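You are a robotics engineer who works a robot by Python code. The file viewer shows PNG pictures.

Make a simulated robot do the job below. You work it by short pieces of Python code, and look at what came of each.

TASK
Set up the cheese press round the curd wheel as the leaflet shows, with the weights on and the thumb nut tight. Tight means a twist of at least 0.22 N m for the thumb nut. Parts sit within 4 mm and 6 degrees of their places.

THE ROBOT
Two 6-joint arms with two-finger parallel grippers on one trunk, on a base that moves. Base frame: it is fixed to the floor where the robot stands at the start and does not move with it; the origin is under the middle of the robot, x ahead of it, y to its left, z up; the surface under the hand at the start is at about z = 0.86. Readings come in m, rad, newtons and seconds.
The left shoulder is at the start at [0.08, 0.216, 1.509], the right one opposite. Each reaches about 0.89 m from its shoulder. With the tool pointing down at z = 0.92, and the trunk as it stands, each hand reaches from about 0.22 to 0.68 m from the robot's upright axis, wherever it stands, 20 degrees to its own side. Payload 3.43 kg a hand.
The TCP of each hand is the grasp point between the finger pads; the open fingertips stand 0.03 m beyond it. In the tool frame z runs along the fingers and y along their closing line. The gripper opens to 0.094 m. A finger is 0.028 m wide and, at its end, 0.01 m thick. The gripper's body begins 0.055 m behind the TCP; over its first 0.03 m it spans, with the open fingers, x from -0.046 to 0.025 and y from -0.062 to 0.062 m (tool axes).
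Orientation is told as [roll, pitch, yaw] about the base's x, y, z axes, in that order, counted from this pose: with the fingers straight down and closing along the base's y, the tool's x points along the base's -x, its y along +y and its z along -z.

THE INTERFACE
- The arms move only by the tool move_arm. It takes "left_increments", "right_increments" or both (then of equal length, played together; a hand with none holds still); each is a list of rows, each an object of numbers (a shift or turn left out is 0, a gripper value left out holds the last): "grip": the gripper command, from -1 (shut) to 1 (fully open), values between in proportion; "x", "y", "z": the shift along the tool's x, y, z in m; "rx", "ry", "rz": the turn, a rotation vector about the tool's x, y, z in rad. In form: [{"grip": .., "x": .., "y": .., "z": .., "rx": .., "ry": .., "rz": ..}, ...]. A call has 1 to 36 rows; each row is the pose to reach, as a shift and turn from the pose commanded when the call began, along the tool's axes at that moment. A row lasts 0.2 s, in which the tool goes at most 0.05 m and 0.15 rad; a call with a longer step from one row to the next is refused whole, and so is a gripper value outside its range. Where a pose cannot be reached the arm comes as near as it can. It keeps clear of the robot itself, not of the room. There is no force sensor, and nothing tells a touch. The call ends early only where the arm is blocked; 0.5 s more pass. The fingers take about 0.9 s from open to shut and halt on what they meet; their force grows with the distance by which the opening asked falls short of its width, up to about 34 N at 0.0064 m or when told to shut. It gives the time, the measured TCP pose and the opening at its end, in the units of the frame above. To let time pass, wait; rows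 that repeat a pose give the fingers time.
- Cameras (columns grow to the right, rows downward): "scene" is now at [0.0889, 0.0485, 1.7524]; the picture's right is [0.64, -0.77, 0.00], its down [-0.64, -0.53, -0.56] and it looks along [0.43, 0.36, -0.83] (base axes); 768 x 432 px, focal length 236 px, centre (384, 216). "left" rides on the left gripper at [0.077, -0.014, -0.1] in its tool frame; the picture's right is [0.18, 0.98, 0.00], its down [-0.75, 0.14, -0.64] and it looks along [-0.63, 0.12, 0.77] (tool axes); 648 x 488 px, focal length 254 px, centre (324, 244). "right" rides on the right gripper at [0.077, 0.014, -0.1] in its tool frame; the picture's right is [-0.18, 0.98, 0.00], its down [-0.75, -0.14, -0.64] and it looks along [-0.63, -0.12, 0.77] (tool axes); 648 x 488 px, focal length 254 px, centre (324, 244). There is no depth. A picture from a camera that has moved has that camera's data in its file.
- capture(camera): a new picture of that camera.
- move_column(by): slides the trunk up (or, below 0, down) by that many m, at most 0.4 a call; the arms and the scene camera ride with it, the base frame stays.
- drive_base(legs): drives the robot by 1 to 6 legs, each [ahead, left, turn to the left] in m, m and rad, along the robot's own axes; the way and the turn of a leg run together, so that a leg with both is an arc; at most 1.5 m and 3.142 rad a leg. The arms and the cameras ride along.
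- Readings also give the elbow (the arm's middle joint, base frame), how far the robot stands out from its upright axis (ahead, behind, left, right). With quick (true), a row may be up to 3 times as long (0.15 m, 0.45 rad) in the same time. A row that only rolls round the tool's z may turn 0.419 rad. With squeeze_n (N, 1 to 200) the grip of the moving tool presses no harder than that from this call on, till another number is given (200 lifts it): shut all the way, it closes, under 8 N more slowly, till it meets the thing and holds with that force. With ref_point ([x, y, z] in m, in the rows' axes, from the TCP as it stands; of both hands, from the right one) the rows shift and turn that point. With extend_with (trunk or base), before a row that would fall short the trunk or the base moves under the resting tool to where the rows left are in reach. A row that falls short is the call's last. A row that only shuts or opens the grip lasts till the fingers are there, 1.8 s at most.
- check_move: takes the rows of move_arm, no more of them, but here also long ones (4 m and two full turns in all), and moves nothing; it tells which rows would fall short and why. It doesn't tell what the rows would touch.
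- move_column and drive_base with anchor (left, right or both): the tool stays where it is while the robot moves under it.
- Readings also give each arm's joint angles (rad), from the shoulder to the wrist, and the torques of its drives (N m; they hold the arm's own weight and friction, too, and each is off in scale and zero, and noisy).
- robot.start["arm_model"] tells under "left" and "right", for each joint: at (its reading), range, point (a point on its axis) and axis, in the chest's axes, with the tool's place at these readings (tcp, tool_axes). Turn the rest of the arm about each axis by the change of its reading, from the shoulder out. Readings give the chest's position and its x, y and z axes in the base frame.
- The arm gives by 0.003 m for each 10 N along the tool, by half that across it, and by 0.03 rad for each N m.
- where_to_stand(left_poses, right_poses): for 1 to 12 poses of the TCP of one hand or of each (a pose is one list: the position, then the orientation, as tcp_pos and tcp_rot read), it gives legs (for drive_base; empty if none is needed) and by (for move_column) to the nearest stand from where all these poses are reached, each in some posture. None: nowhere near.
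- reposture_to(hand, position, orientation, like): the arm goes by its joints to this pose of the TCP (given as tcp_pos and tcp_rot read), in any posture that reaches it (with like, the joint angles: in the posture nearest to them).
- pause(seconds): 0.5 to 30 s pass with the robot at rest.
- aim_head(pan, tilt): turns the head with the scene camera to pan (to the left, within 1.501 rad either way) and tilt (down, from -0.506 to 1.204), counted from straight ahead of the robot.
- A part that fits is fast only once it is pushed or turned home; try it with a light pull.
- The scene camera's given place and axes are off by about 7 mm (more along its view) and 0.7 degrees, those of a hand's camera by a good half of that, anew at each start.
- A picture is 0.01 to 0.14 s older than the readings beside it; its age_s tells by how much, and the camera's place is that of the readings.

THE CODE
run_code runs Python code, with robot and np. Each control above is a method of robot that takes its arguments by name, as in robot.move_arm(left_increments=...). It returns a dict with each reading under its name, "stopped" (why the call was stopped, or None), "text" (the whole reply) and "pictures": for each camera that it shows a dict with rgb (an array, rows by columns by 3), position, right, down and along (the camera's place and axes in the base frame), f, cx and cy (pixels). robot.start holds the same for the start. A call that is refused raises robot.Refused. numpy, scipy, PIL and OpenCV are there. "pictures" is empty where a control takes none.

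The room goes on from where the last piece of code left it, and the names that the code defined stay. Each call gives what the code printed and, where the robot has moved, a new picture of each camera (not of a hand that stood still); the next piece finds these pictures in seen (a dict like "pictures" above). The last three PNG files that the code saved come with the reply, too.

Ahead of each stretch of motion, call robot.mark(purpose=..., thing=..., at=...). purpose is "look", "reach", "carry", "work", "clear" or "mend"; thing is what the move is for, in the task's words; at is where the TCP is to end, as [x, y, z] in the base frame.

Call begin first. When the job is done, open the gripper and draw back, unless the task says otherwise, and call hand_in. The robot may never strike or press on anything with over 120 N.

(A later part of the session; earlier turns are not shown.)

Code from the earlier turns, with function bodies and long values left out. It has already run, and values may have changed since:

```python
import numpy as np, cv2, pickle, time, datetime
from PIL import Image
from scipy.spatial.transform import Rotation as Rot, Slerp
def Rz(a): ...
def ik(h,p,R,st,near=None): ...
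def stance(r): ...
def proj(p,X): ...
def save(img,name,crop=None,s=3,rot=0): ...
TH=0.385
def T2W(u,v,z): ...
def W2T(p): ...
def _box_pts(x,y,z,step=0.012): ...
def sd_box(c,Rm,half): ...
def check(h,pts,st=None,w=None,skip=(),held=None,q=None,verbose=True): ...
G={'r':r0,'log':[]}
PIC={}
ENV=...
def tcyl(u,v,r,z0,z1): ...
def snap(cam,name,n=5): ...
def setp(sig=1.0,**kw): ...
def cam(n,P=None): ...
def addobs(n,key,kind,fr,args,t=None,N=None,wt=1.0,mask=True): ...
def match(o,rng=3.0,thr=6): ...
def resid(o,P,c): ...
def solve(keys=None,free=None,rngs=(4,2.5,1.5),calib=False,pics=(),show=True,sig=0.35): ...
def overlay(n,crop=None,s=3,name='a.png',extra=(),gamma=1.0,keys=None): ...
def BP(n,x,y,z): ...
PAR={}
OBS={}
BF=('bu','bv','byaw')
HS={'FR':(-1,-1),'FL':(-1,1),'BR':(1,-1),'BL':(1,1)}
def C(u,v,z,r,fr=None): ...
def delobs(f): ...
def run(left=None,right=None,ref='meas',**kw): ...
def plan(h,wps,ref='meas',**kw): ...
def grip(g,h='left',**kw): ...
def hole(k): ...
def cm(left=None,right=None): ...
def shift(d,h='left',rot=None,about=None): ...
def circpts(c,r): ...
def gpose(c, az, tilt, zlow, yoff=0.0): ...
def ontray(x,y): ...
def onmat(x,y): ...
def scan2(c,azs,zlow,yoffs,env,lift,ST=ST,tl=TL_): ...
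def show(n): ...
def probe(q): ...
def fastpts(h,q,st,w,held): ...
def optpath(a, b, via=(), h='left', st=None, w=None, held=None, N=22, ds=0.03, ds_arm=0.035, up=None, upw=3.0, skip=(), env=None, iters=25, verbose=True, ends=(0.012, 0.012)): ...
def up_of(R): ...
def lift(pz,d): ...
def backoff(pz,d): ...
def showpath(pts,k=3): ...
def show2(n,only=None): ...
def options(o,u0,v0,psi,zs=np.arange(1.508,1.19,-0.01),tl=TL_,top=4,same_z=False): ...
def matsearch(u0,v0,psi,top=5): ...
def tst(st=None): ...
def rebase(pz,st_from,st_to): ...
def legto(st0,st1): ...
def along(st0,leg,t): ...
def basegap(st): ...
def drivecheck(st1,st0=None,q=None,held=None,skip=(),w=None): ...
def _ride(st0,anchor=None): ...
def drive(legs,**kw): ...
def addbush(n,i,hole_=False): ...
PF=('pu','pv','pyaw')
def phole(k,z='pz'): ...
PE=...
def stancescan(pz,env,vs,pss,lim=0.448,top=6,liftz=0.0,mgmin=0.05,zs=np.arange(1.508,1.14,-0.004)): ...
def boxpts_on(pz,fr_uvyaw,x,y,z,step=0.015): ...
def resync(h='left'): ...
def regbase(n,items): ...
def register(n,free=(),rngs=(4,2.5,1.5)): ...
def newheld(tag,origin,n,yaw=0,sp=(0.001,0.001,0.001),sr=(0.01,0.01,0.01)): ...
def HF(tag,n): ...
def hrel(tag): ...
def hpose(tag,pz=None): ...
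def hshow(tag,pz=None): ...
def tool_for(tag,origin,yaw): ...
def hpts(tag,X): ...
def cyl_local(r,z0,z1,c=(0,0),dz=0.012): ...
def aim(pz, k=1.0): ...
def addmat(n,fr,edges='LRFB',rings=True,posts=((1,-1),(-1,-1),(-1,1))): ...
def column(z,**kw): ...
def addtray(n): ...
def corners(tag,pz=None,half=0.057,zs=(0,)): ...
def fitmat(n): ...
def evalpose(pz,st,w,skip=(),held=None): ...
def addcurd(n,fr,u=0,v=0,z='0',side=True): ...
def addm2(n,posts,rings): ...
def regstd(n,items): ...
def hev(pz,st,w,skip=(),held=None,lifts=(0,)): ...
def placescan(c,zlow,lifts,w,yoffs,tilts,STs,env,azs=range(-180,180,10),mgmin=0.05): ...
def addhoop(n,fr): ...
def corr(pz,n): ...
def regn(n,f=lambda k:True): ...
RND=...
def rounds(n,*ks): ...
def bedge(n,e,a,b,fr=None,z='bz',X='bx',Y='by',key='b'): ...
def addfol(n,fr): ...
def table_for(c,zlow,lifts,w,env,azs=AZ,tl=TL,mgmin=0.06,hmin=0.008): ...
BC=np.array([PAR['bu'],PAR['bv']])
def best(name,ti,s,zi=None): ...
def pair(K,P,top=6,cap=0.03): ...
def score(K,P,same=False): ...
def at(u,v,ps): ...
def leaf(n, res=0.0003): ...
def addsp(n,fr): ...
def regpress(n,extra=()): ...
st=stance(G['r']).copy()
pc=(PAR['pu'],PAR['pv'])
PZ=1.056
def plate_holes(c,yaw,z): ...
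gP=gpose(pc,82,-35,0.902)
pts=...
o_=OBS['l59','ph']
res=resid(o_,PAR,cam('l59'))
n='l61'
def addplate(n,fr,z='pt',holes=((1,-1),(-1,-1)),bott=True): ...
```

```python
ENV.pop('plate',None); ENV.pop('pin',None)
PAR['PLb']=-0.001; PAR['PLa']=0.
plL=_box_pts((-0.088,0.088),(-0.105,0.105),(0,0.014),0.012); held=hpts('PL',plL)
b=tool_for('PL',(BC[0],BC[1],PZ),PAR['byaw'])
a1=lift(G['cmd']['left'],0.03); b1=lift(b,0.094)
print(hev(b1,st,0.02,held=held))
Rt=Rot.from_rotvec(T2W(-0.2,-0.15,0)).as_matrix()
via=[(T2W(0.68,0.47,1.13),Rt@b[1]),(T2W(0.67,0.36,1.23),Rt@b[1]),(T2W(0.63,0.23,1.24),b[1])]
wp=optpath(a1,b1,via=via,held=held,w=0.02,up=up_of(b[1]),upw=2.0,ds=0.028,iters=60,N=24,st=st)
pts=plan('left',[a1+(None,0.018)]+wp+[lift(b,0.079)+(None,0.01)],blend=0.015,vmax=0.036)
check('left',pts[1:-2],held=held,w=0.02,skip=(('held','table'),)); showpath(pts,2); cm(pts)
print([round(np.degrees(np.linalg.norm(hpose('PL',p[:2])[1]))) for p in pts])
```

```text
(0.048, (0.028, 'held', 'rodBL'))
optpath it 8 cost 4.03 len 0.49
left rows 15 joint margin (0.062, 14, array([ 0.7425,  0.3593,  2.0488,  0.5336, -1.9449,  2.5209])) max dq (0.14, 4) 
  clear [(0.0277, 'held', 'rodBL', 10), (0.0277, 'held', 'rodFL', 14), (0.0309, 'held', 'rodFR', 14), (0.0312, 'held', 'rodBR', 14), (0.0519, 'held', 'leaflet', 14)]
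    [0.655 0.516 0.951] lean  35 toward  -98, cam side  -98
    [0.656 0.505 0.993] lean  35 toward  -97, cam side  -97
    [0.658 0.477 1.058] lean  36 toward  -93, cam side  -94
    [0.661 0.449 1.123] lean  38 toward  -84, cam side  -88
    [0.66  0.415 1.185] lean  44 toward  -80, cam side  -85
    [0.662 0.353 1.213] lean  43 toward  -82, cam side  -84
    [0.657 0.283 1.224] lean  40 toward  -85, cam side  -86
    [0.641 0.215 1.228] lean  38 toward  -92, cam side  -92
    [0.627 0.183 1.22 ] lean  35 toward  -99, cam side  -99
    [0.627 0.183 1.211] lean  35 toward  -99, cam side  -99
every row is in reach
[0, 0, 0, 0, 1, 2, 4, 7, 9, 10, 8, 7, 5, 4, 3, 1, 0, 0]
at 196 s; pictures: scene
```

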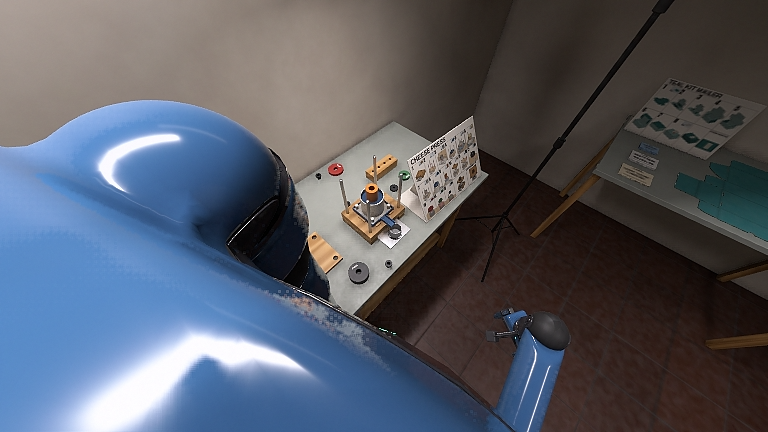

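```python
robot.mark(purpose='carry',thing='top plate',at=[float(x) for x in b[0]])
r=run(left=pts); hshow('PL')
snap('left','l62'); n='l62'
addplate(n,HF('PL',n)); solve(lambda k:k[0]==n and k[1][:2]=='p_',free=['PL'+k for k in 'xyzabc'],rngs=(3,1.5,1.0)); hshow('PL',n)
overlay(n,(100,0,548,270),2.8,'a.png',extra=[C('%d*hx'%HS[k][0],'%d*hy'%HS[k][1],1.1205,'rr',BF) for k in HS]+[C(*RND[k]) for k in ('gr','nut','b3','b4')])
```

```text
left T [0.6261 0.1828 1.2092] vs aim mm [-1.   0.3 -1.5] vs cmd [-1.   0.3 -1.5] rot mrad [ 4.2 -4.  -1.7] w 0.0194 chest z 1.5077 t 200.7
PL origin [0.6248 0.1726 1.1334] axis lean (u,v) mrad [-4.  -4.2] yaw 0.0145
edges 224 median |res| px 0.13 bad: []
PLa=0.0001(1.4)  PLb=-0.0010(1.2)  PLc=0.0029(0.8)  PLx=-0.0345(0.1)  PLy=0.0000(0.1)  PLz=0.0679(0.2)
PL origin [0.6247 0.1727 1.1337] axis lean (u,v) mrad [-4.8 -5. ] yaw 0.0143
at 201 s; pictures: scene, left, a.png
```

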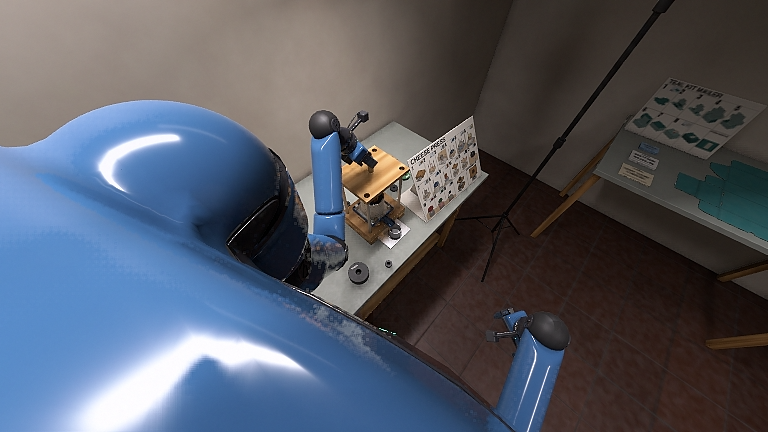

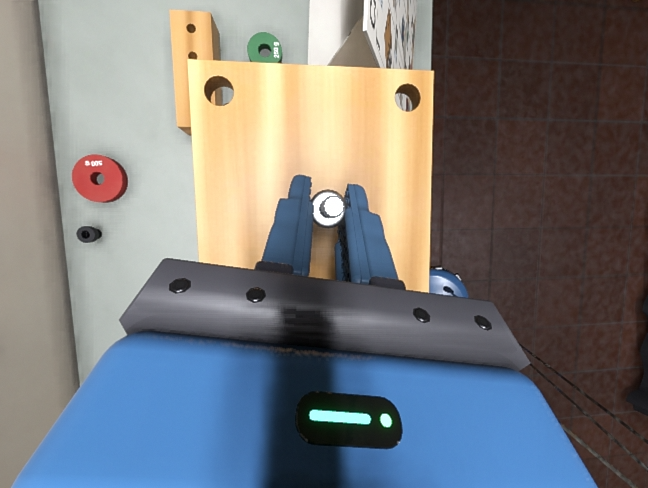

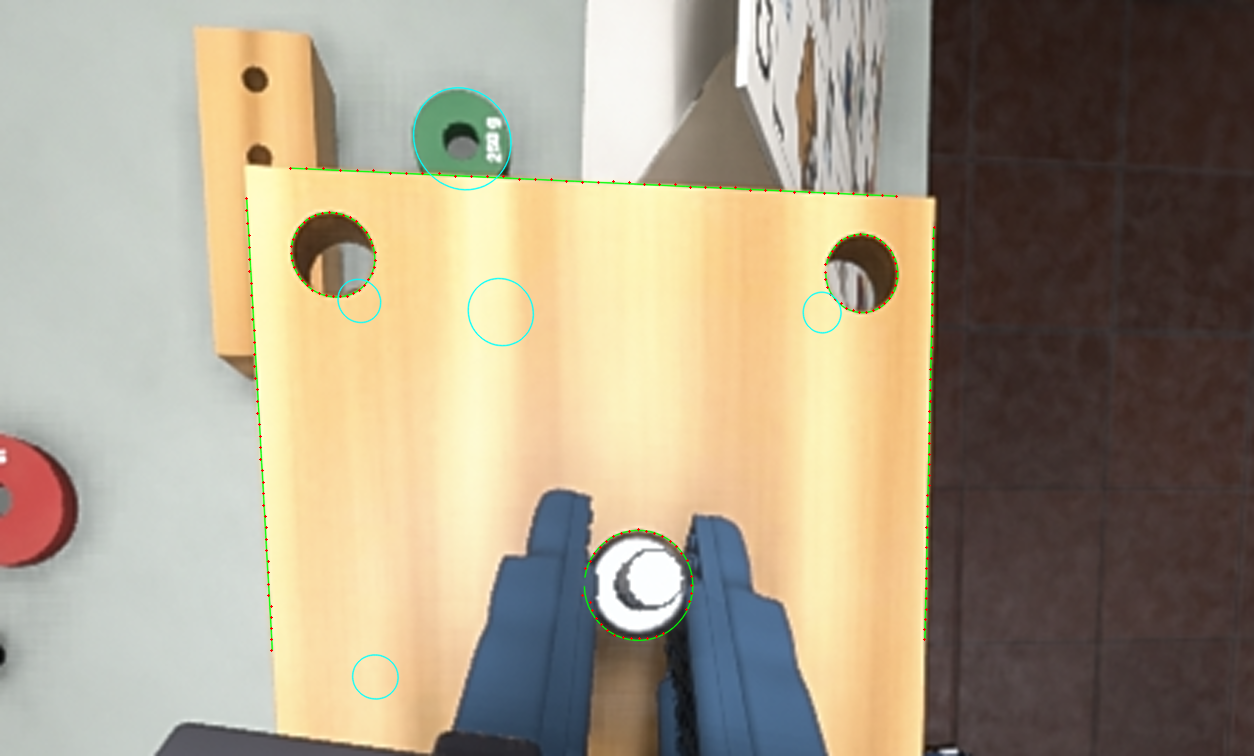

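```python
rounds(n,'red','b2'); addobs(n,'gr','circ',None,RND['gr'],(170,370))
KF=('ku','kv','kyaw'); addobs(n,'k1','line',KF,('kx','-ky','kz','kx','ky','kz')); addobs(n,'k2','line',KF,('-kx','-ky','kz','kx','-ky','kz'))
regn(n,lambda k:k[:2]!='p_'); hshow('PL',n); print(BC,PAR['byaw'])
exr=[C('%d*hx'%HS[k][0],'%d*hy'%HS[k][1],1.1205,'rr',BF) for k in HS]
A=np.hstack([overlay(n,(195,65,255,125),10,None,extra=exr,keys=lambda k:False),overlay(n,(378,70,438,130),10,None,extra=exr,keys=lambda k:False)]); Image.fromarray(A).save('a.png')
snap('scene','s6'); save(PIC['s6'],'b.png',(320,120,440,260),8)
```

```text
registered l62 139 edges, med 0.13 [-0.2, -0.6, 0.3, -0.6, -0.0, -1.3] bad []
PL origin [0.6243 0.1722 1.134 ] axis lean (u,v) mrad [-4.6 -4.4] yaw 0.0130
[0.6255 0.1719] 0.01622662544905055
at 201 s; pictures: a.png, b.png
```

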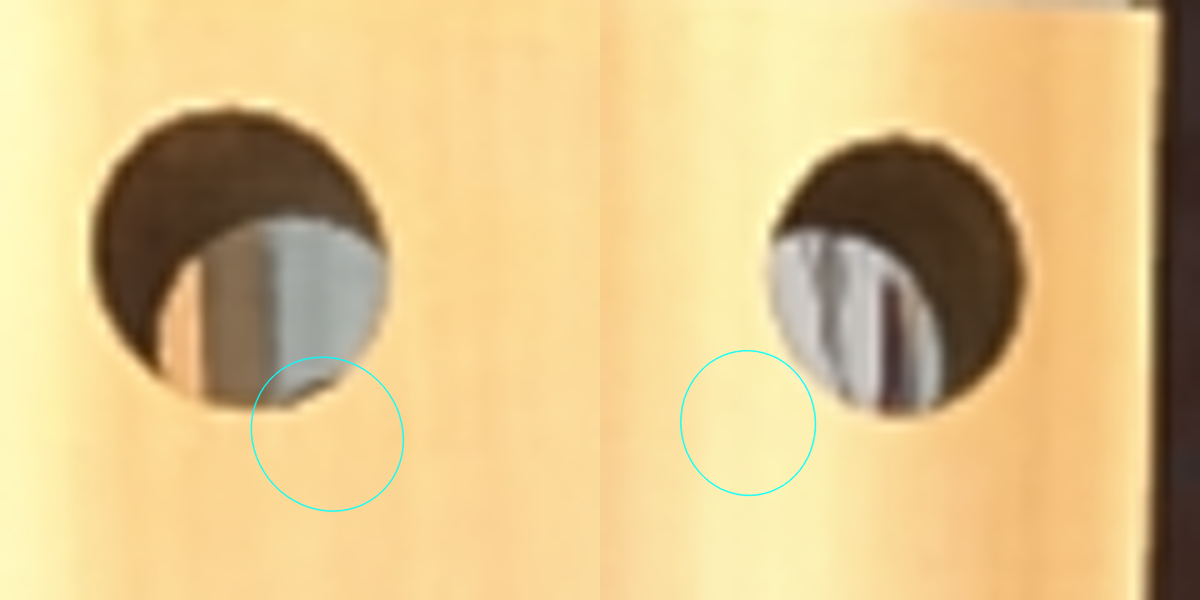

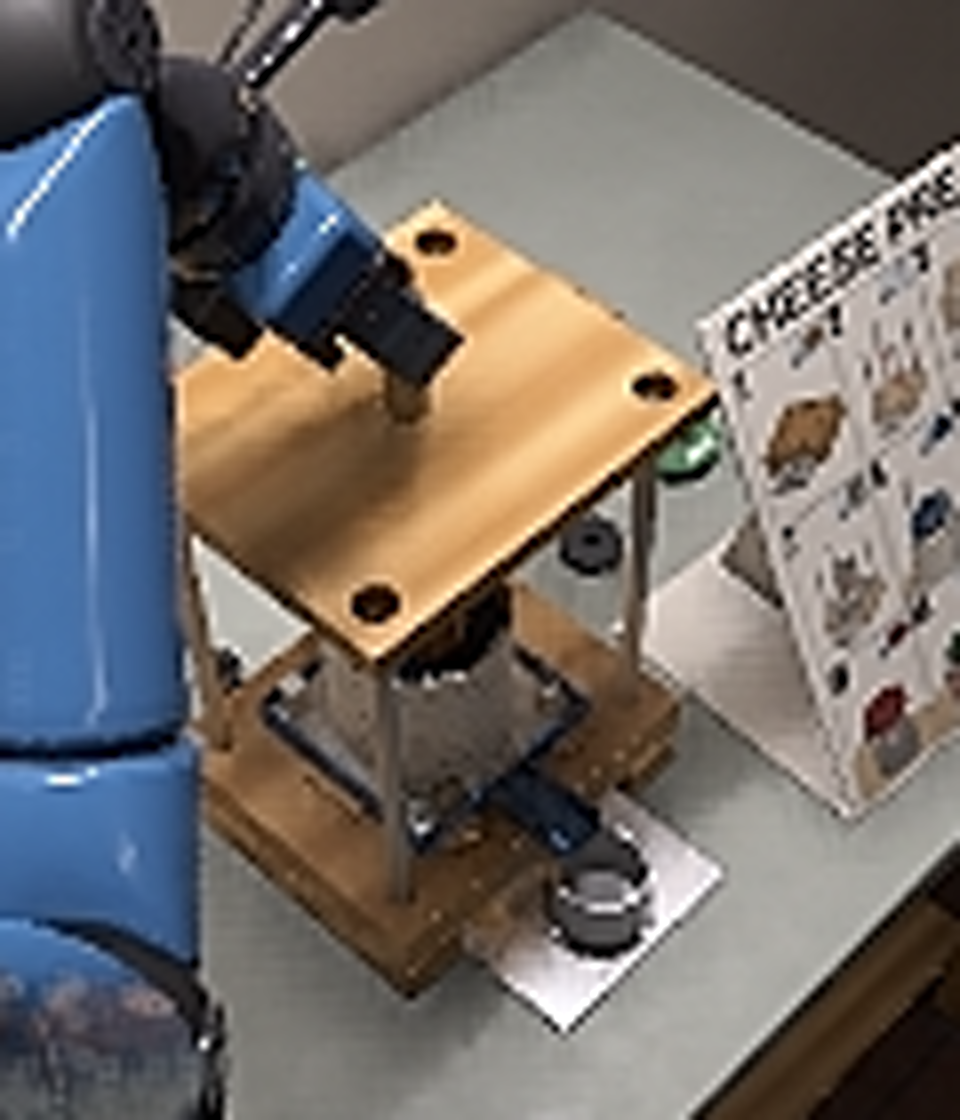

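```python
b=tool_for('PL',(BC[0],BC[1]+0.0007,PZ),PAR['byaw'])
t0=corr(lift(b,0.070),n); t1=corr(lift(b,0.040),n)
r=run(left=plan('left',[t0+(None,0.005),t1+(None,0.008)],blend=0.002)); hshow('PL'); print(G['r']['left_joint torques'],G['log'][-2]['left_joint torques'])
snap('left','l63'); n='l63'
addplate(n,HF('PL',n)); delobs(lambda k:k[0]==n and k[1][:3]=='p_h'); solve(lambda k:k[0]==n and k[1][:2]=='p_',free=['PL'+k for k in 'xyzabc'],rngs=(3,1.5,1.0))
rounds(n,'red','b2'); addobs(n,'gr','circ',None,RND['gr'],(170,370)); addobs(n,'k1','line',KF,('kx','-ky','kz','kx','ky','kz')); addobs(n,'k2','line',KF,('-kx','-ky','kz','kx','-ky','kz'))
regn(n,lambda k:k[:2]!='p_'); hshow('PL',n)
A=np.hstack([overlay(n,(185,55,255,125),9,None,extra=exr,keys=lambda k:False),overlay(n,(378,60,448,130),9,None,extra=exr,keys=lambda k:False)]); Image.fromarray(A).save('a.png')
snap('scene','s7'); save(PIC['s7'],'b.png',(320,130,440,260),8)
```

```text
left T [0.6281 0.1836 1.1728] vs aim mm [-0.5  0.4  0.2] vs cmd [-0.5  0.4  0.2] rot mrad [ 6.4 -3.2 -6.3] w 0.0194 chest z 1.5077 t 202.3
PL origin [0.6263 0.1733 1.0974] axis lean (u,v) mrad [ 1.3 -2.1] yaw 0.0132
[-0.65, 15.43, 0.26, 7.69, 0.64, 0.74, 0.03] [-0.94, 14.99, -0.04, 7.33, 0.55, 0.79, 0.06]
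edges 153 median |res| px 0.17 bad: []
PLa=-0.0012(1.4)  PLb=-0.0014(1.3)  PLc=0.0028(1.2)  PLx=-0.0346(0.1)  PLy=-0.0000(0.1)  PLz=0.0681(0.2)
registered l63 128 edges, med 0.13 [-0.1, -0.9, -0.7, -1.2, 1.1, -1.0] bad []
PL origin [0.6257 0.1724 1.0965] axis lean (u,v) mrad [ 3.3 -1.1] yaw 0.0122
at 202 s; pictures: scene, left, a.png, b.png
```

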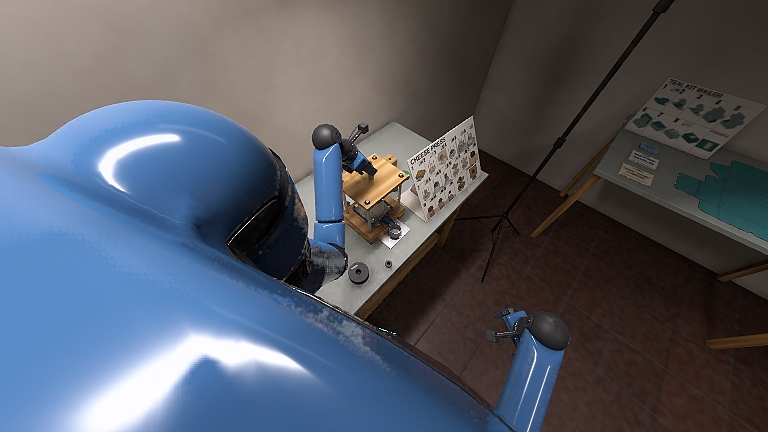

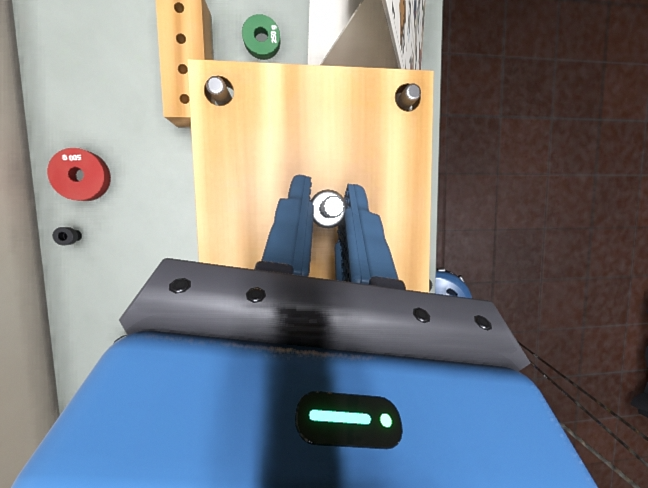

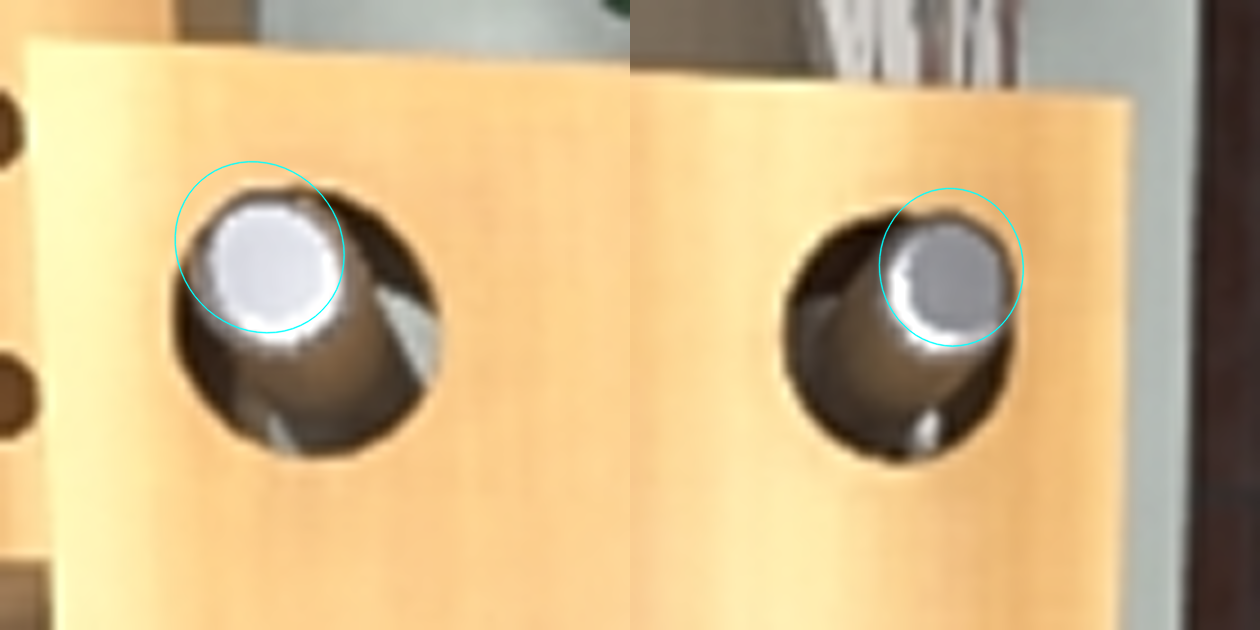

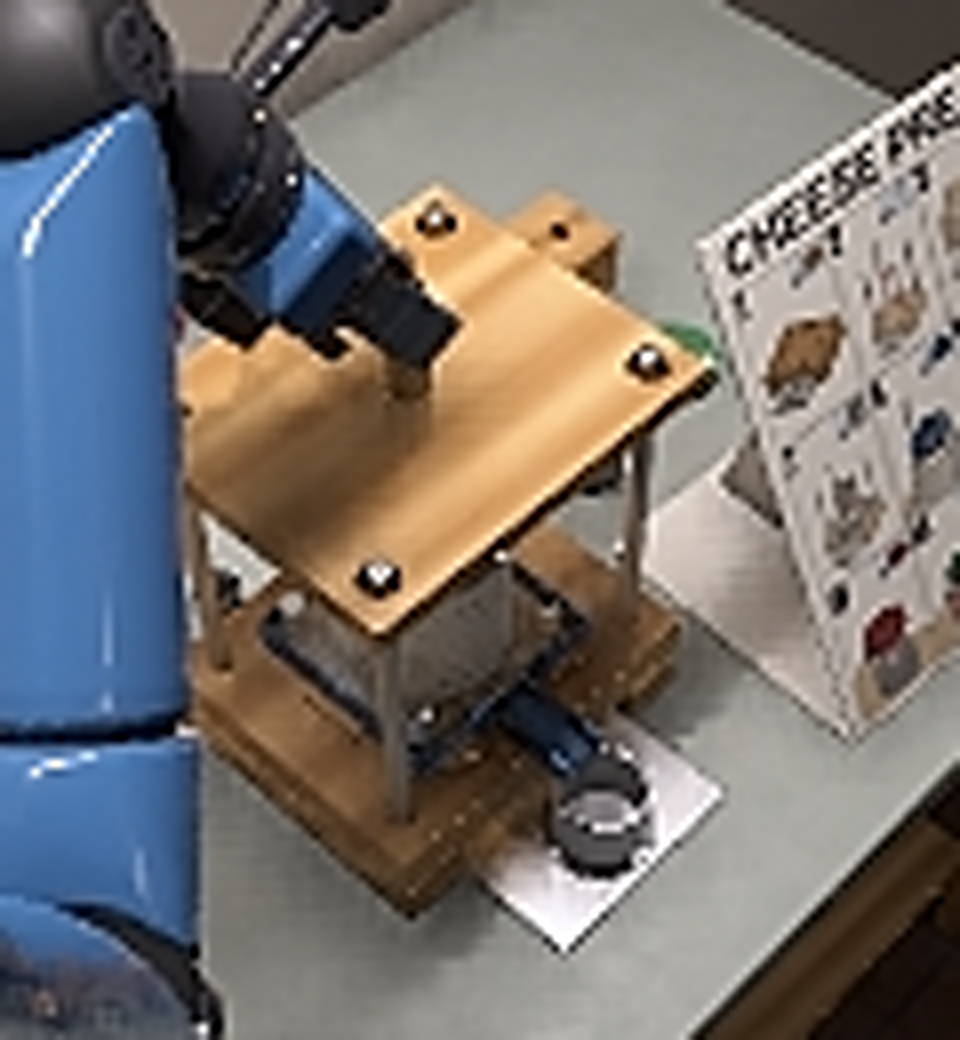

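```python
for k in HS: setp(**{'ru'+k:(0.,0.001),'rv'+k:(0.,0.001)})
setp(rz=(1.120,0.002),rc=(0.0012,0.0005))
def rodxy(k): return ('%d*hx+ru%s'%(HS[k][0],k),'%d*hy+rv%s'%(HS[k][1],k))
def addrod(n,k,zlo=1.09,face=True,far=True,sil=True):
    x,y=rodxy(k)
    if face: addobs(n,'R%sf'%k,'circ',BF,(x,y,'rz','rr-rc'),N=20,wt=0.3)
    if far: addobs(n,'R%sa'%k,'arc',BF,(x,y,'rz-rc','rr'),(115,245),N=14)
    if sil:
        for s in (1,-1): addobs(n,'R%ss%d'%(k,s),'sil',BF,(x,y,'rr',zlo,'rz-rc',s),(0.05,0.95))
views=[('l40','BR'),('l44','BL'),('l47','BL'),('l44','FR'),('l51','BR'),('l52','BR'),('l53','BR'),('l57','FR'),('l40','BL')]
for m,k in views: addrod(m,k,1.07 if m not in('l51','l52') else 1.10,face=False)
solve(lambda k:k[1][0]=='R' and k[1][1:3] in HS and k[0] in [v[0] for v in views],free=['rz']+['r%s%s'%(a,k) for a in 'uv' for k in ('BR','BL','FR')],rngs=(4,2,1.5))
ims=[]
for m,k in views:
    uv=proj(cam(m),T2W(*hole(k),1.12)).astype(int); x0=int(np.clip(uv[0]-30,0,588)); y0=int(np.clip(uv[1]-30,0,428)); ims.append(overlay(m,(x0,y0,x0+60,y0+60),5,None,keys=lambda q:q[1][0]=='R'))
ims.append(ims[0]*0); Image.fromarray(np.vstack([np.hstack(ims[:5]),np.hstack(ims[5:])])).save('a.png')
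```

```text
edges 335 median |res| px 0.13 bad: [(('l57', 'RFRa'), 9, 1.0)]
ruBL=-0.0000(0.1)  ruBR=0.0001(0.0)  ruFR=-0.0000(0.0)  rvBL=0.0002(0.0)  rvBR=-0.0002(0.1)  rvFR=-0.0008(0.1)  rz=1.1204(0.0)
at 202 s; pictures: a.png
```

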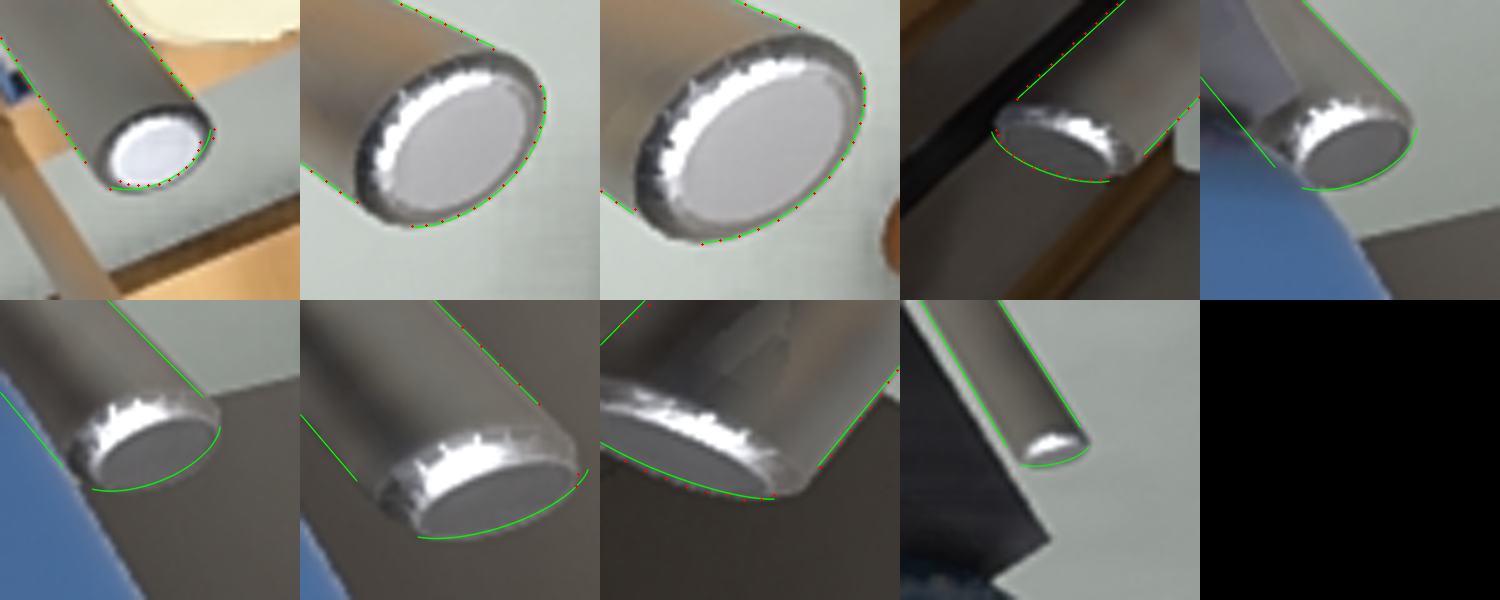

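```python
PAR['rvFR']=-0.0002; n='l63'
for k in ('BR','FR'):
    x,y=rodxy(k); addobs(n,'R%sf'%k,'circ',BF,(x,y,'rz','rr-rc'),N=24,wt=3)
    for s in (1,-1): addobs(n,'R%ss%d'%(k,s),'sil',BF,(x,y,'rr',1.105,'rz-rc',s),(0.05,0.95),wt=1)
c=cam(n)
for k,px in (('BR',(215.0,84.1)),('FR',(413.6,90.8))):
    X=BP(n,*px,1.1204); print(k,'seen at',X[:2],'nominal',hole(k),'diff mm',(X[:2]-hole(k))*1000)
for i in range(6): setp(**{n+'_%d'%i:(PAR[n+'_%d'%i],0.001 if i<2 else (0.0004 if i==2 else 0.002))})
regn(n,lambda k:k[:2]!='p_'); hshow('PL',n); print(BC,PAR['byaw'])
hl=[C('%d*phx'%sx,'-phy','pt','phr',HF('PL',n)) for sx in (1,-1)]
A=np.hstack([overlay(n,(185,55,255,125),9,None,extra=hl),overlay(n,(378,60,448,130),9,None,extra=hl)]); Image.fromarray(A).save('a.png')
```

```text
BR seen at [0.6943 0.0888] nominal [0.6949 0.0879] diff mm [-0.6371  0.909 ]
FR seen at [0.5589 0.0864] nominal [0.5588 0.0857] diff mm [0.0296 0.6799]
registered l63 196 edges, med 0.21 [0.8, -1.7, -0.7, 0.4, 2.8, -0.9] bad ['RBRf']
PL origin [0.6262 0.1715 1.0965] axis lean (u,v) mrad [ 4.3 -3.2] yaw 0.0123
[0.6255 0.1719] 0.01622662544905055
at 202 s; pictures: a.png
```

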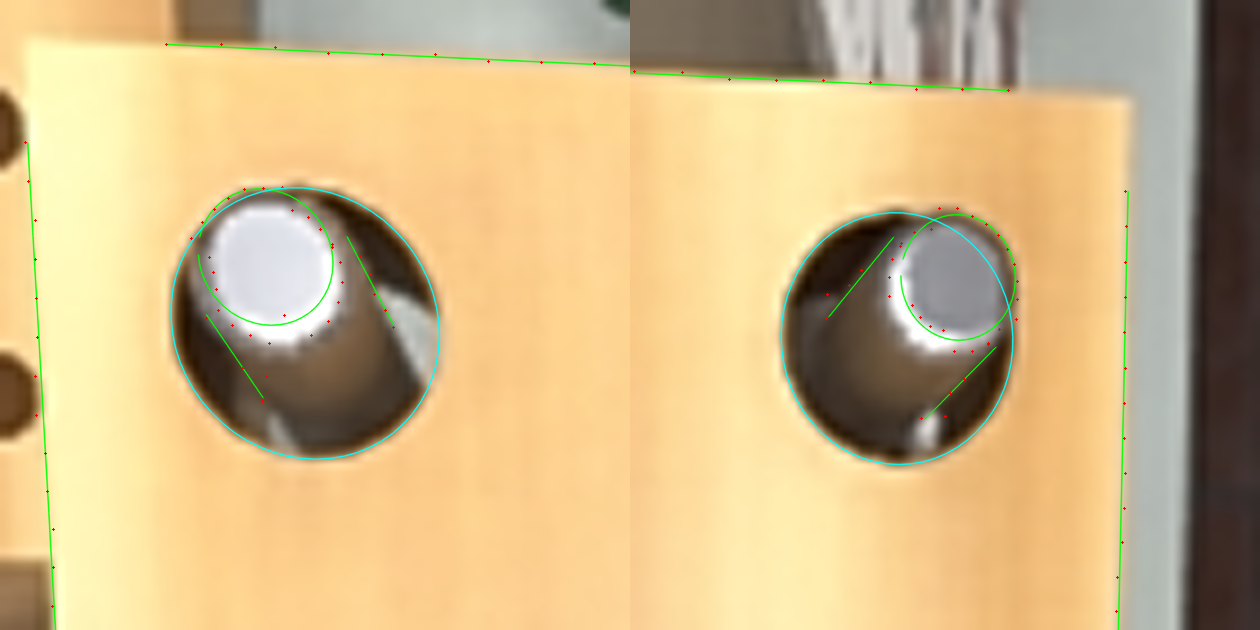

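```python
b=tool_for('PL',(BC[0],BC[1],PZ),PAR['byaw'])
t1=corr(lift(b,0.0045),n)
r=run(left=plan('left',[t1+(None,0.009)])); hshow('PL'); print(G['r']['left_joint torques'],G['log'][-2]['left_joint torques'])
def platecheck(n,zlo):
    addplate(n,HF('PL',n)); delobs(lambda k:k[0]==n and k[1][:3]=='p_h'); solve(lambda k:k[0]==n and k[1][:2]=='p_',free=['PL'+k for k in 'xyzabc'],rngs=(2,1.5,1.0),show=False)
    rounds(n,'red','b2'); addobs(n,'k1','line',KF,('kx','-0.04','kz','kx','ky','kz'))
    for k in ('BR','FR'): addrod(n,k,zlo,face=False)
    for k in OBS:
        if k[0]==n and k[1][0]=='R': OBS[k]['wt']=2
    for i in range(6): setp(**{n+'_%d'%i:(0.,0.001 if i<3 else 0.002)})
    regn(n,lambda k:k[:2]!='p_'); hshow('PL',n); o,l,y=hpose('PL',n); print('offset mm',(o[:2]-BC)*1000,'yaw mrad',(y-PAR['byaw'])*1000)
    hl=[C('%d*phx'%sx,'-phy','pt','phr',HF('PL',n)) for sx in (1,-1)]
    A=np.hstack([overlay(n,(160,25,250,115),7,None,extra=hl),overlay(n,(380,30,470,120),7,None,extra=hl)]); Image.fromarray(A).save('a.png')
snap('left','l64'); platecheck('l64',1.085)
```

```text
left T [0.6266 0.1832 1.1368] vs aim mm [-1.  -0.7  0.1] vs cmd [-1.  -0.7  0.1] rot mrad [ 3.8  2.8 -4.8] w 0.0194 chest z 1.5077 t 203.7
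PL origin [0.6247 0.1723 1.0612] axis lean (u,v) mrad [2.6 5. ] yaw 0.0185
[-0.86, 14.55, 0.06, 8.11, 0.69, 0.62, 0.1] [-0.65, 15.43, 0.26, 7.69, 0.64, 0.74, 0.03]
registered l64 186 edges, med 0.15 [0.5, 0.1, 0.0, 2.2, 4.3, -2.0] bad []
PL origin [0.625  0.1726 1.0613] axis lean (u,v) mrad [5.6 0.7] yaw 0.0182
offset mm [-0.5342  0.6905] yaw mrad 1.9418380328015925
at 204 s; pictures: scene, left, a.png
```

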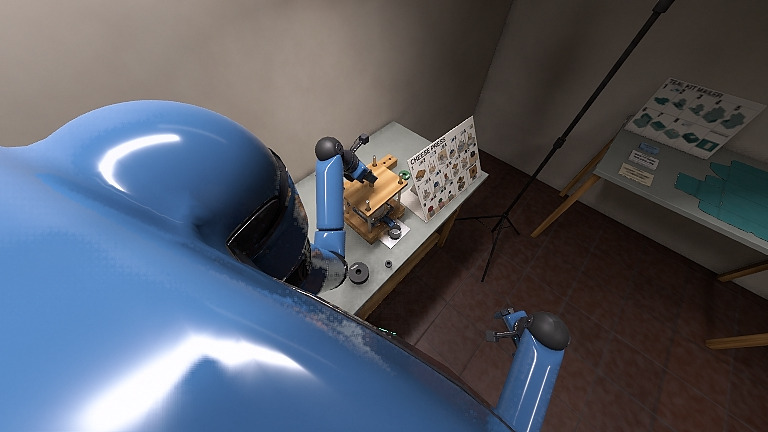

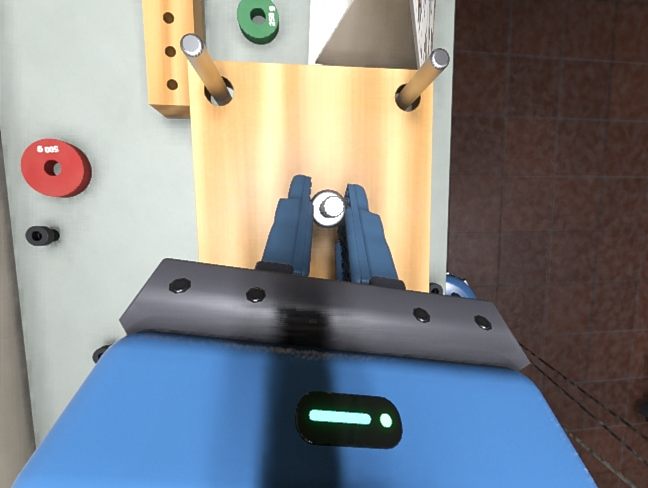

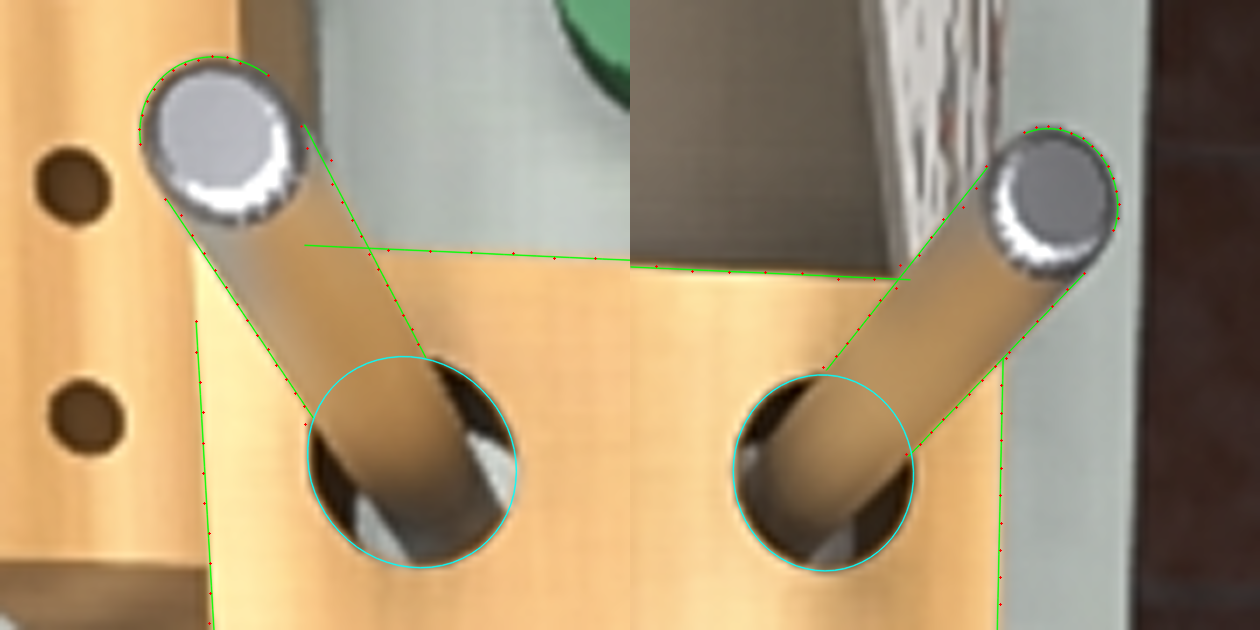

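```python
t1=shift([0.0005,-0.0006,1.0528-1.0613],rot=None)
r=run(left=plan('left',[t1+(None,0.003)])); hshow('PL'); print(G['r']['left_joint torques'],G['log'][-2]['left_joint torques'])
snap('left','l65'); platecheck('l65',1.082)
```

```text
left T [0.626  0.1846 1.1333] vs aim mm [-2.1  1.4  5.1] vs cmd [-2.1  1.4  5.1] rot mrad [ 0.5  0.8 -3.1] w 0.0194 chest z 1.5081 t 204.8
PL origin [0.6243 0.1735 1.0578] axis lean (u,v) mrad [1.  8.3] yaw 0.0209
[-0.36, 10.2, 0.17, 5.01, 0.23, 0.11, 0.03] [-0.86, 14.55, 0.06, 8.11, 0.69, 0.62, 0.1]
registered l65 198 edges, med 0.16 [1.3, -0.2, 0.3, 2.2, 2.3, -2.9] bad []
PL origin [0.6253 0.1731 1.0581] axis lean (u,v) mrad [1.7 4. ] yaw 0.0189
offset mm [-0.1825  1.2293] yaw mrad 2.660592706270722
at 205 s; pictures: scene, left, a.png
```

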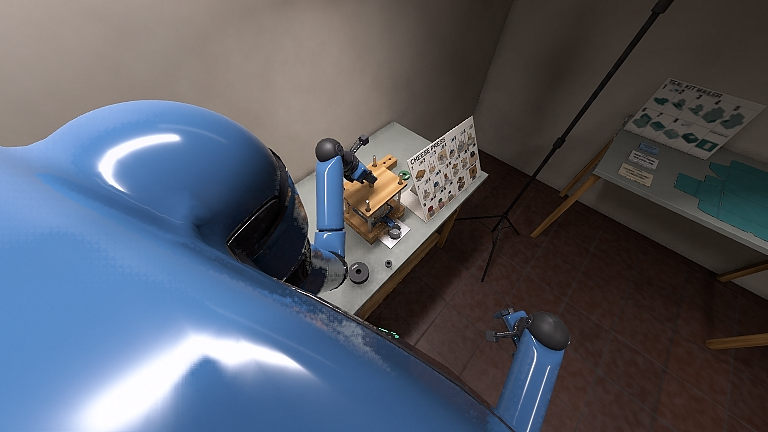

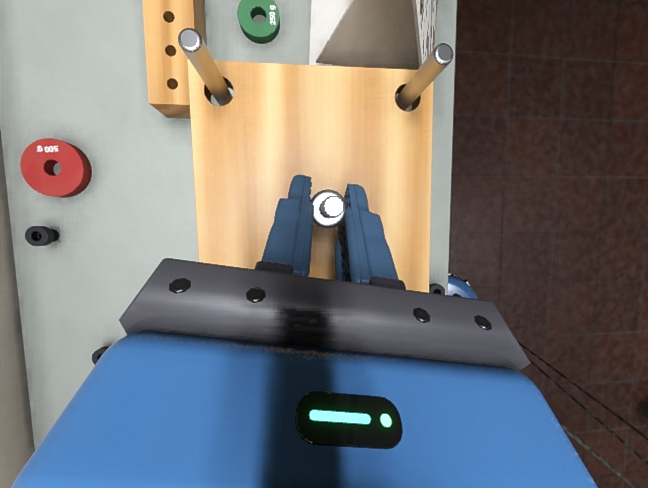

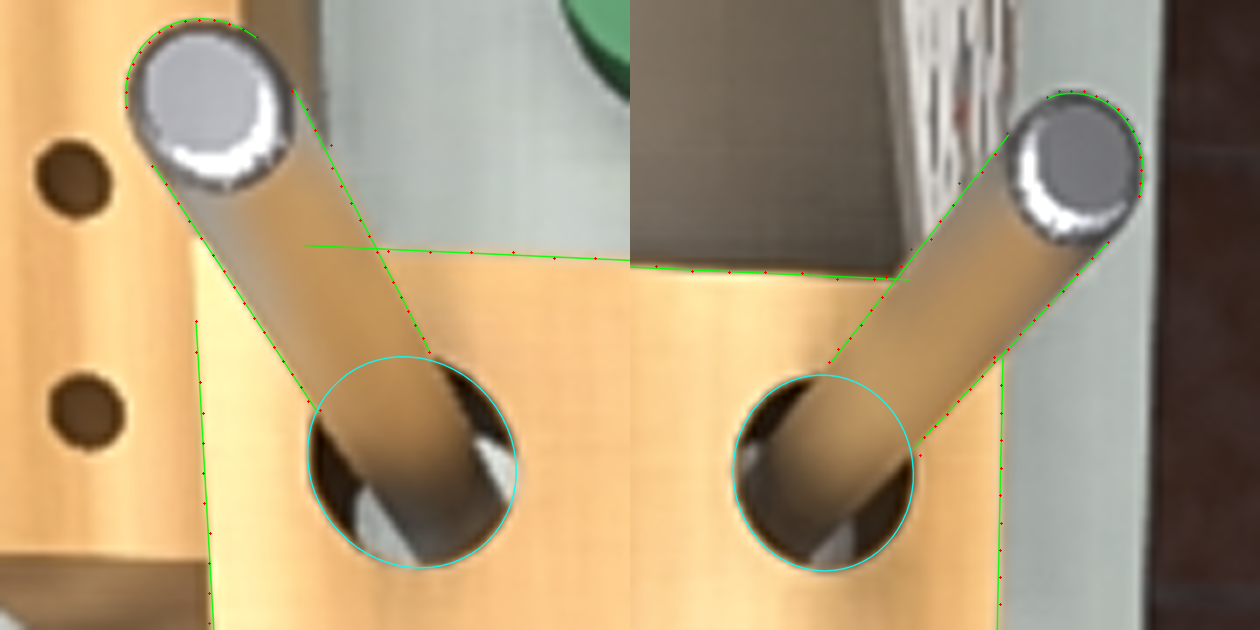

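```python
L={round(l['t'],1):l for l in G['log'] if 'left_joint torques' in l}
for e in G['err']:
    if e[0]=='left' and e[1]<72:
        l=L.get(round(e[1],1)); print(e[1],W2T(e[2]).round(4),'dz %.1f'%((e[2]-e[3])[2]*1000),'w',l['left_gripper_width'],l['left_joint torques'][1],l['left_joint torques'][3])
```

```text
10.1 [0.7986 0.003  1.073 ] dz 0.2 w 0.0153 17.37 6.74
12.5 [0.7989 0.0044 1.0888] dz -0.2 w 0.0115 17.06 6.82
16.0 [0.6931 0.0885 1.1632] dz 0.2 w 0.0115 14.8 6.48
17.5 [0.6953 0.0884 1.1465] dz 2.0 w 0.0114 14.95 6.83
18.5 [0.6955 0.0889 1.1337] dz 2.2 w 0.0114 14.85 6.99
19.5 [0.6948 0.0881 1.1153] dz 13.8 w 0.0115 3.52 1.58
24.4 [ 0.8012 -0.0377  1.0914] dz 2.4 w 0.0115 18.15 6.92
28.0 [0.6911 0.2573 1.1514] dz 0.4 w 0.0115 14.59 6.82
28.9 [0.6915 0.2581 1.1351] dz -0.1 w 0.0115 14.69 6.91
29.8 [0.6921 0.259  1.1147] dz 2.3 w 0.0115 11.88 6.3
34.9 [ 0.8    -0.0768  1.0876] dz 0.1 w 0.0115 18.89 6.78
38.3 [0.5574 0.0854 1.1495] dz 0.9 w 0.0114 8.42 6.83
39.4 [0.5583 0.0876 1.1329] dz 1.3 w 0.0114 8.74 6.41
40.5 [0.5583 0.0852 1.1118] dz 6.0 w 0.0115 4.66 3.47
45.6 [ 0.7996 -0.1169  1.0893] dz 1.8 w 0.0115 19.19 6.93
50.0 [0.5559 0.2559 1.1504] dz 1.1 w 0.0114 8.89 6.11
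51.0 [0.5555 0.2563 1.1334] dz 1.4 w 0.0114 8.1 6.98
52.2 [0.5546 0.2562 1.1139] dz 6.5 w 0.0115 3.9 3.78
56.0 [0.3481 0.6823 1.0519] dz 1.3 w 0.0746 14.88 6.46
61.0 [0.8193 0.3952 1.0261] dz 0.6 w 0.0746 19.23 6.09
71.9 [0.501  0.1707 0.927 ] dz -2.5 w 0.0483 6.48 6.71
at 205 s; pictures: none, as the robot has not moved
```

```python
t1=shift([0.0,-0.0005,0.0045])
r=run(left=plan('left',[t1+(None,0.003)])); hshow('PL'); print(G['r']['left_joint torques'],G['log'][-2]['left_joint torques'])
snap('left','l66'); platecheck('l66',1.082)
```

```text
left T [0.6276 0.1822 1.1332] vs aim mm [-0.5 -0.5  0.5] vs cmd [-0.5 -0.5  0.5] rot mrad [ 4.9  3.4 -2.4] w 0.0194 chest z 1.5061 t 205.4
PL origin [0.6257 0.1715 1.0577] axis lean (u,v) mrad [3.5 3.5] yaw 0.0217
[-0.34, 13.83, 0.32, 6.95, 0.64, 0.6, 0.05] [-0.36, 10.2, 0.17, 5.01, 0.23, 0.11, 0.03]
registered l66 195 edges, med 0.17 [-0.2, 0.7, 0.7, 2.3, 2.0, -2.8] bad []
PL origin [0.6256 0.1726 1.0583] axis lean (u,v) mrad [ 5.3 -1.3] yaw 0.0182
offset mm [0.0695 0.7274] yaw mrad 1.967594025317293
at 205 s; pictures: scene, a.png
```

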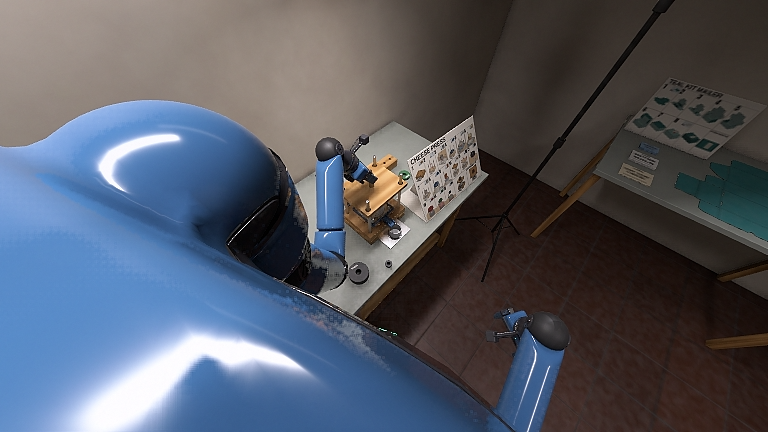

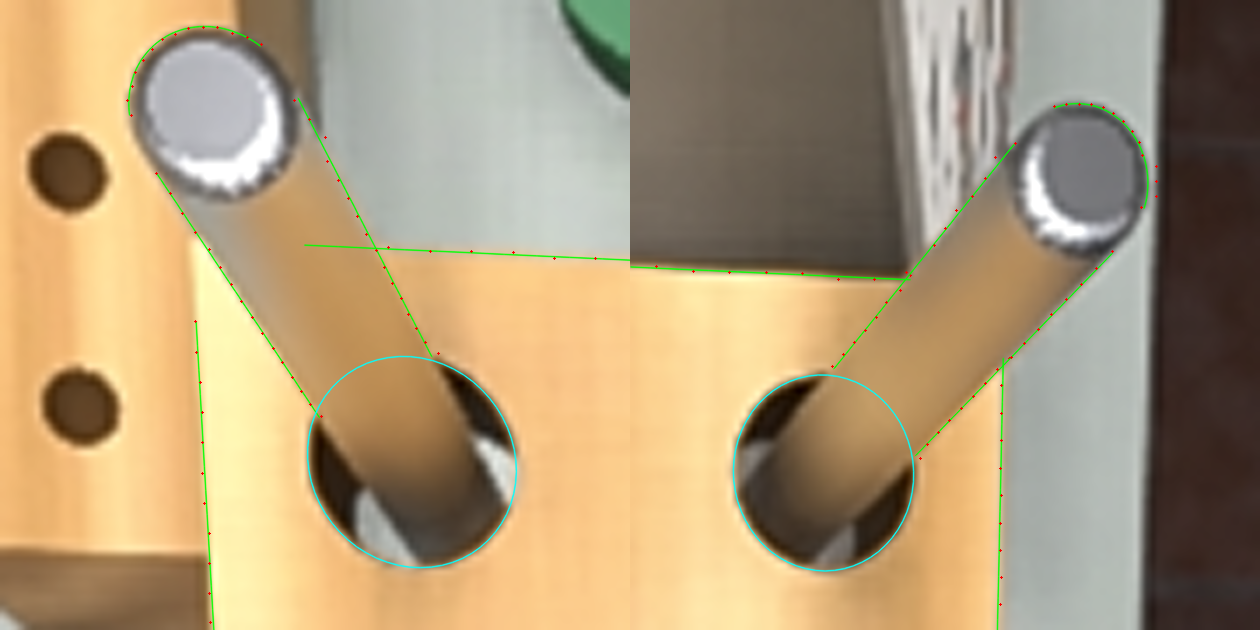

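```python
PC=np.array([0.6256,0.1726]); PT=1.072
ENV['plate']=sd_box(T2W(PC[0],PC[1],1.065),Rz(TH+0.018),[0.088,0.105,0.007]); ENV['pin']=tcyl(PC[0],PC[1],0.01,1.07,1.134); ENV['stud']=tcyl(PC[0],PC[1],0.005,1.13,1.154)
st=stance(G['r']).copy(); st[3]=1.507
def stz(z): s=st.copy(); s[3]=z; return s
BU={i:(PAR['b%du'%i],PAR['b%dv'%i]) for i in (1,2,3,4)}
for tilt in (-35,-41):
    print('tilt',tilt)
    for i in (1,4,3,2):
        for z in np.arange(1.507,1.15,-0.02):
            o=[]
            for az in range(-180,180,10):
                g=gpose(BU[i],az,tilt,0.8725); q,m=ik('left',*g,stz(z))
                if m<0.08: continue
                m,c=hev(g,stz(z),0.046,('bush%d'%i,('fing','table')),lifts=(0,0.025))
                if m>0.08 and c[0]>0.02: o.append((az,round(q[5],1),c[0]))
            if o: print(' b%d z %.3f'%(i,z),[(a,float(b_),c) for a,b_,c in o][:8]); break
    for k in ('FL','BL','FR','BR'):
        for z in (1.507,1.45,1.39,1.33):
            o=[]
            for az in range(-180,180,10):
                g=gpose(hole(k),az,tilt,PT+0.001); q,m=ik('left',*g,stz(z))
                if m<0.07: continue
                m,c=hev(g,stz(z),0.04,('rod'+k,('fing','plate')),lifts=(0,0.068))
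                if m>0.07 and c[0]>0.02: o.append((az,c[0]))
            print(' rod',k,z,o)
```

```text
tilt -35
 b1 z 1.507 [(-180, -2.5, 0.0638), (-170, -2.2, 0.0638), (-160, -1.9, 0.0509), (120, 1.9, 0.0638), (130, 2.2, 0.0638), (140, 2.5, 0.0638), (150, 2.8, 0.0638), (170, -2.8, 0.0638)]
 b4 z 1.507 [(-170, -1.2, 0.0385), (-160, -1.1, 0.0393), (-150, -1.0, 0.039)]
 b2 z 1.327 [(140, 2.9, 0.0213)]
 rod FL 1.507 [(80, 0.06), (90, 0.0619), (150, 0.0689), (160, 0.0648)]
 rod FL 1.45 []
 rod FL 1.39 []
 rod FL 1.33 []
 rod BL 1.507 [(90, 0.0622), (100, 0.06), (110, 0.0592), (120, 0.0518), (150, 0.0284), (160, 0.0359), (170, 0.0253)]
 rod BL 1.45 [(120, 0.0518), (160, 0.0359)]
 rod BL 1.39 []
 rod BL 1.33 []
 rod FR 1.507 [(-180, 0.0261), (130, 0.0267), (140, 0.0236), (150, 0.0225), (160, 0.0233), (170, 0.0253)]
 rod FR 1.45 [(130, 0.0267), (140, 0.0236), (150, 0.0225), (160, 0.0233)]
 rod FR 1.39 []
 rod FR 1.33 []
 rod BR 1.507 [(-170, 0.0243), (-160, 0.0339), (-150, 0.0294), (-140, 0.0279), (30, 0.0557), (40, 0.0477), (50, 0.042), (60, 0.0337), (70, 0.0227)]
 rod BR 1.45 [(-170, 0.0243), (60, 0.0337), (70, 0.0227)]
 rod BR 1.39 []
 rod BR 1.33 []
tilt -41
 b1 z 1.507 [(-180, -2.4, 0.0557), (-170, -2.1, 0.05), (-160, -1.8, 0.0356), (120, 1.8, 0.0557), (130, 2.1, 0.0557), (140, 2.4, 0.0557), (150, 2.8, 0.0557), (170, -2.7, 0.0557)]
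 b4 z 1.507 [(-180, -1.3, 0.0382), (-170, -1.2, 0.0389), (-160, -1.0, 0.0392)]
 b2 z 1.347 [(130, 2.5, 0.0221), (140, 2.9, 0.0223)]
 rod FL 1.507 [(70, 0.056), (80, 0.0615), (160, 0.0663), (170, 0.0633)]
 rod FL 1.45 [(150, 0.0695)]
 rod FL 1.39 []
 rod FL 1.33 []
 rod BL 1.507 [(80, 0.067), (90, 0.0637), (100, 0.0615), (110, 0.0579), (120, 0.0492), (160, 0.0254), (170, 0.0248)]
 rod BL 1.45 [(100, 0.0615), (110, 0.0579), (120, 0.0492), (160, 0.0254), (170, 0.0248)]
 rod BL 1.39 []
 rod BL 1.33 []
 rod FR 1.507 [(-180, 0.0274), (130, 0.0276), (140, 0.0242), (150, 0.0227), (160, 0.0234), (170, 0.0253)]
 rod FR 1.45 [(130, 0.0276), (140, 0.0242), (150, 0.0227), (160, 0.0234), (170, 0.0253)]
 rod FR 1.39 [(130, 0.0276), (140, 0.0242), (150, 0.0227)]
 rod FR 1.33 []
 rod BR 1.507 [(-160, 0.0234), (40, 0.0445), (50, 0.0423), (60, 0.0339), (70, 0.0228)]
 rod BR 1.45 [(-160, 0.0234), (50, 0.0423), (60, 0.0339), (70, 0.0228)]
 rod BR 1.39 [(70, 0.0228)]
 rod BR 1.33 []
at 205 s; pictures: none, as the robot has not moved
```

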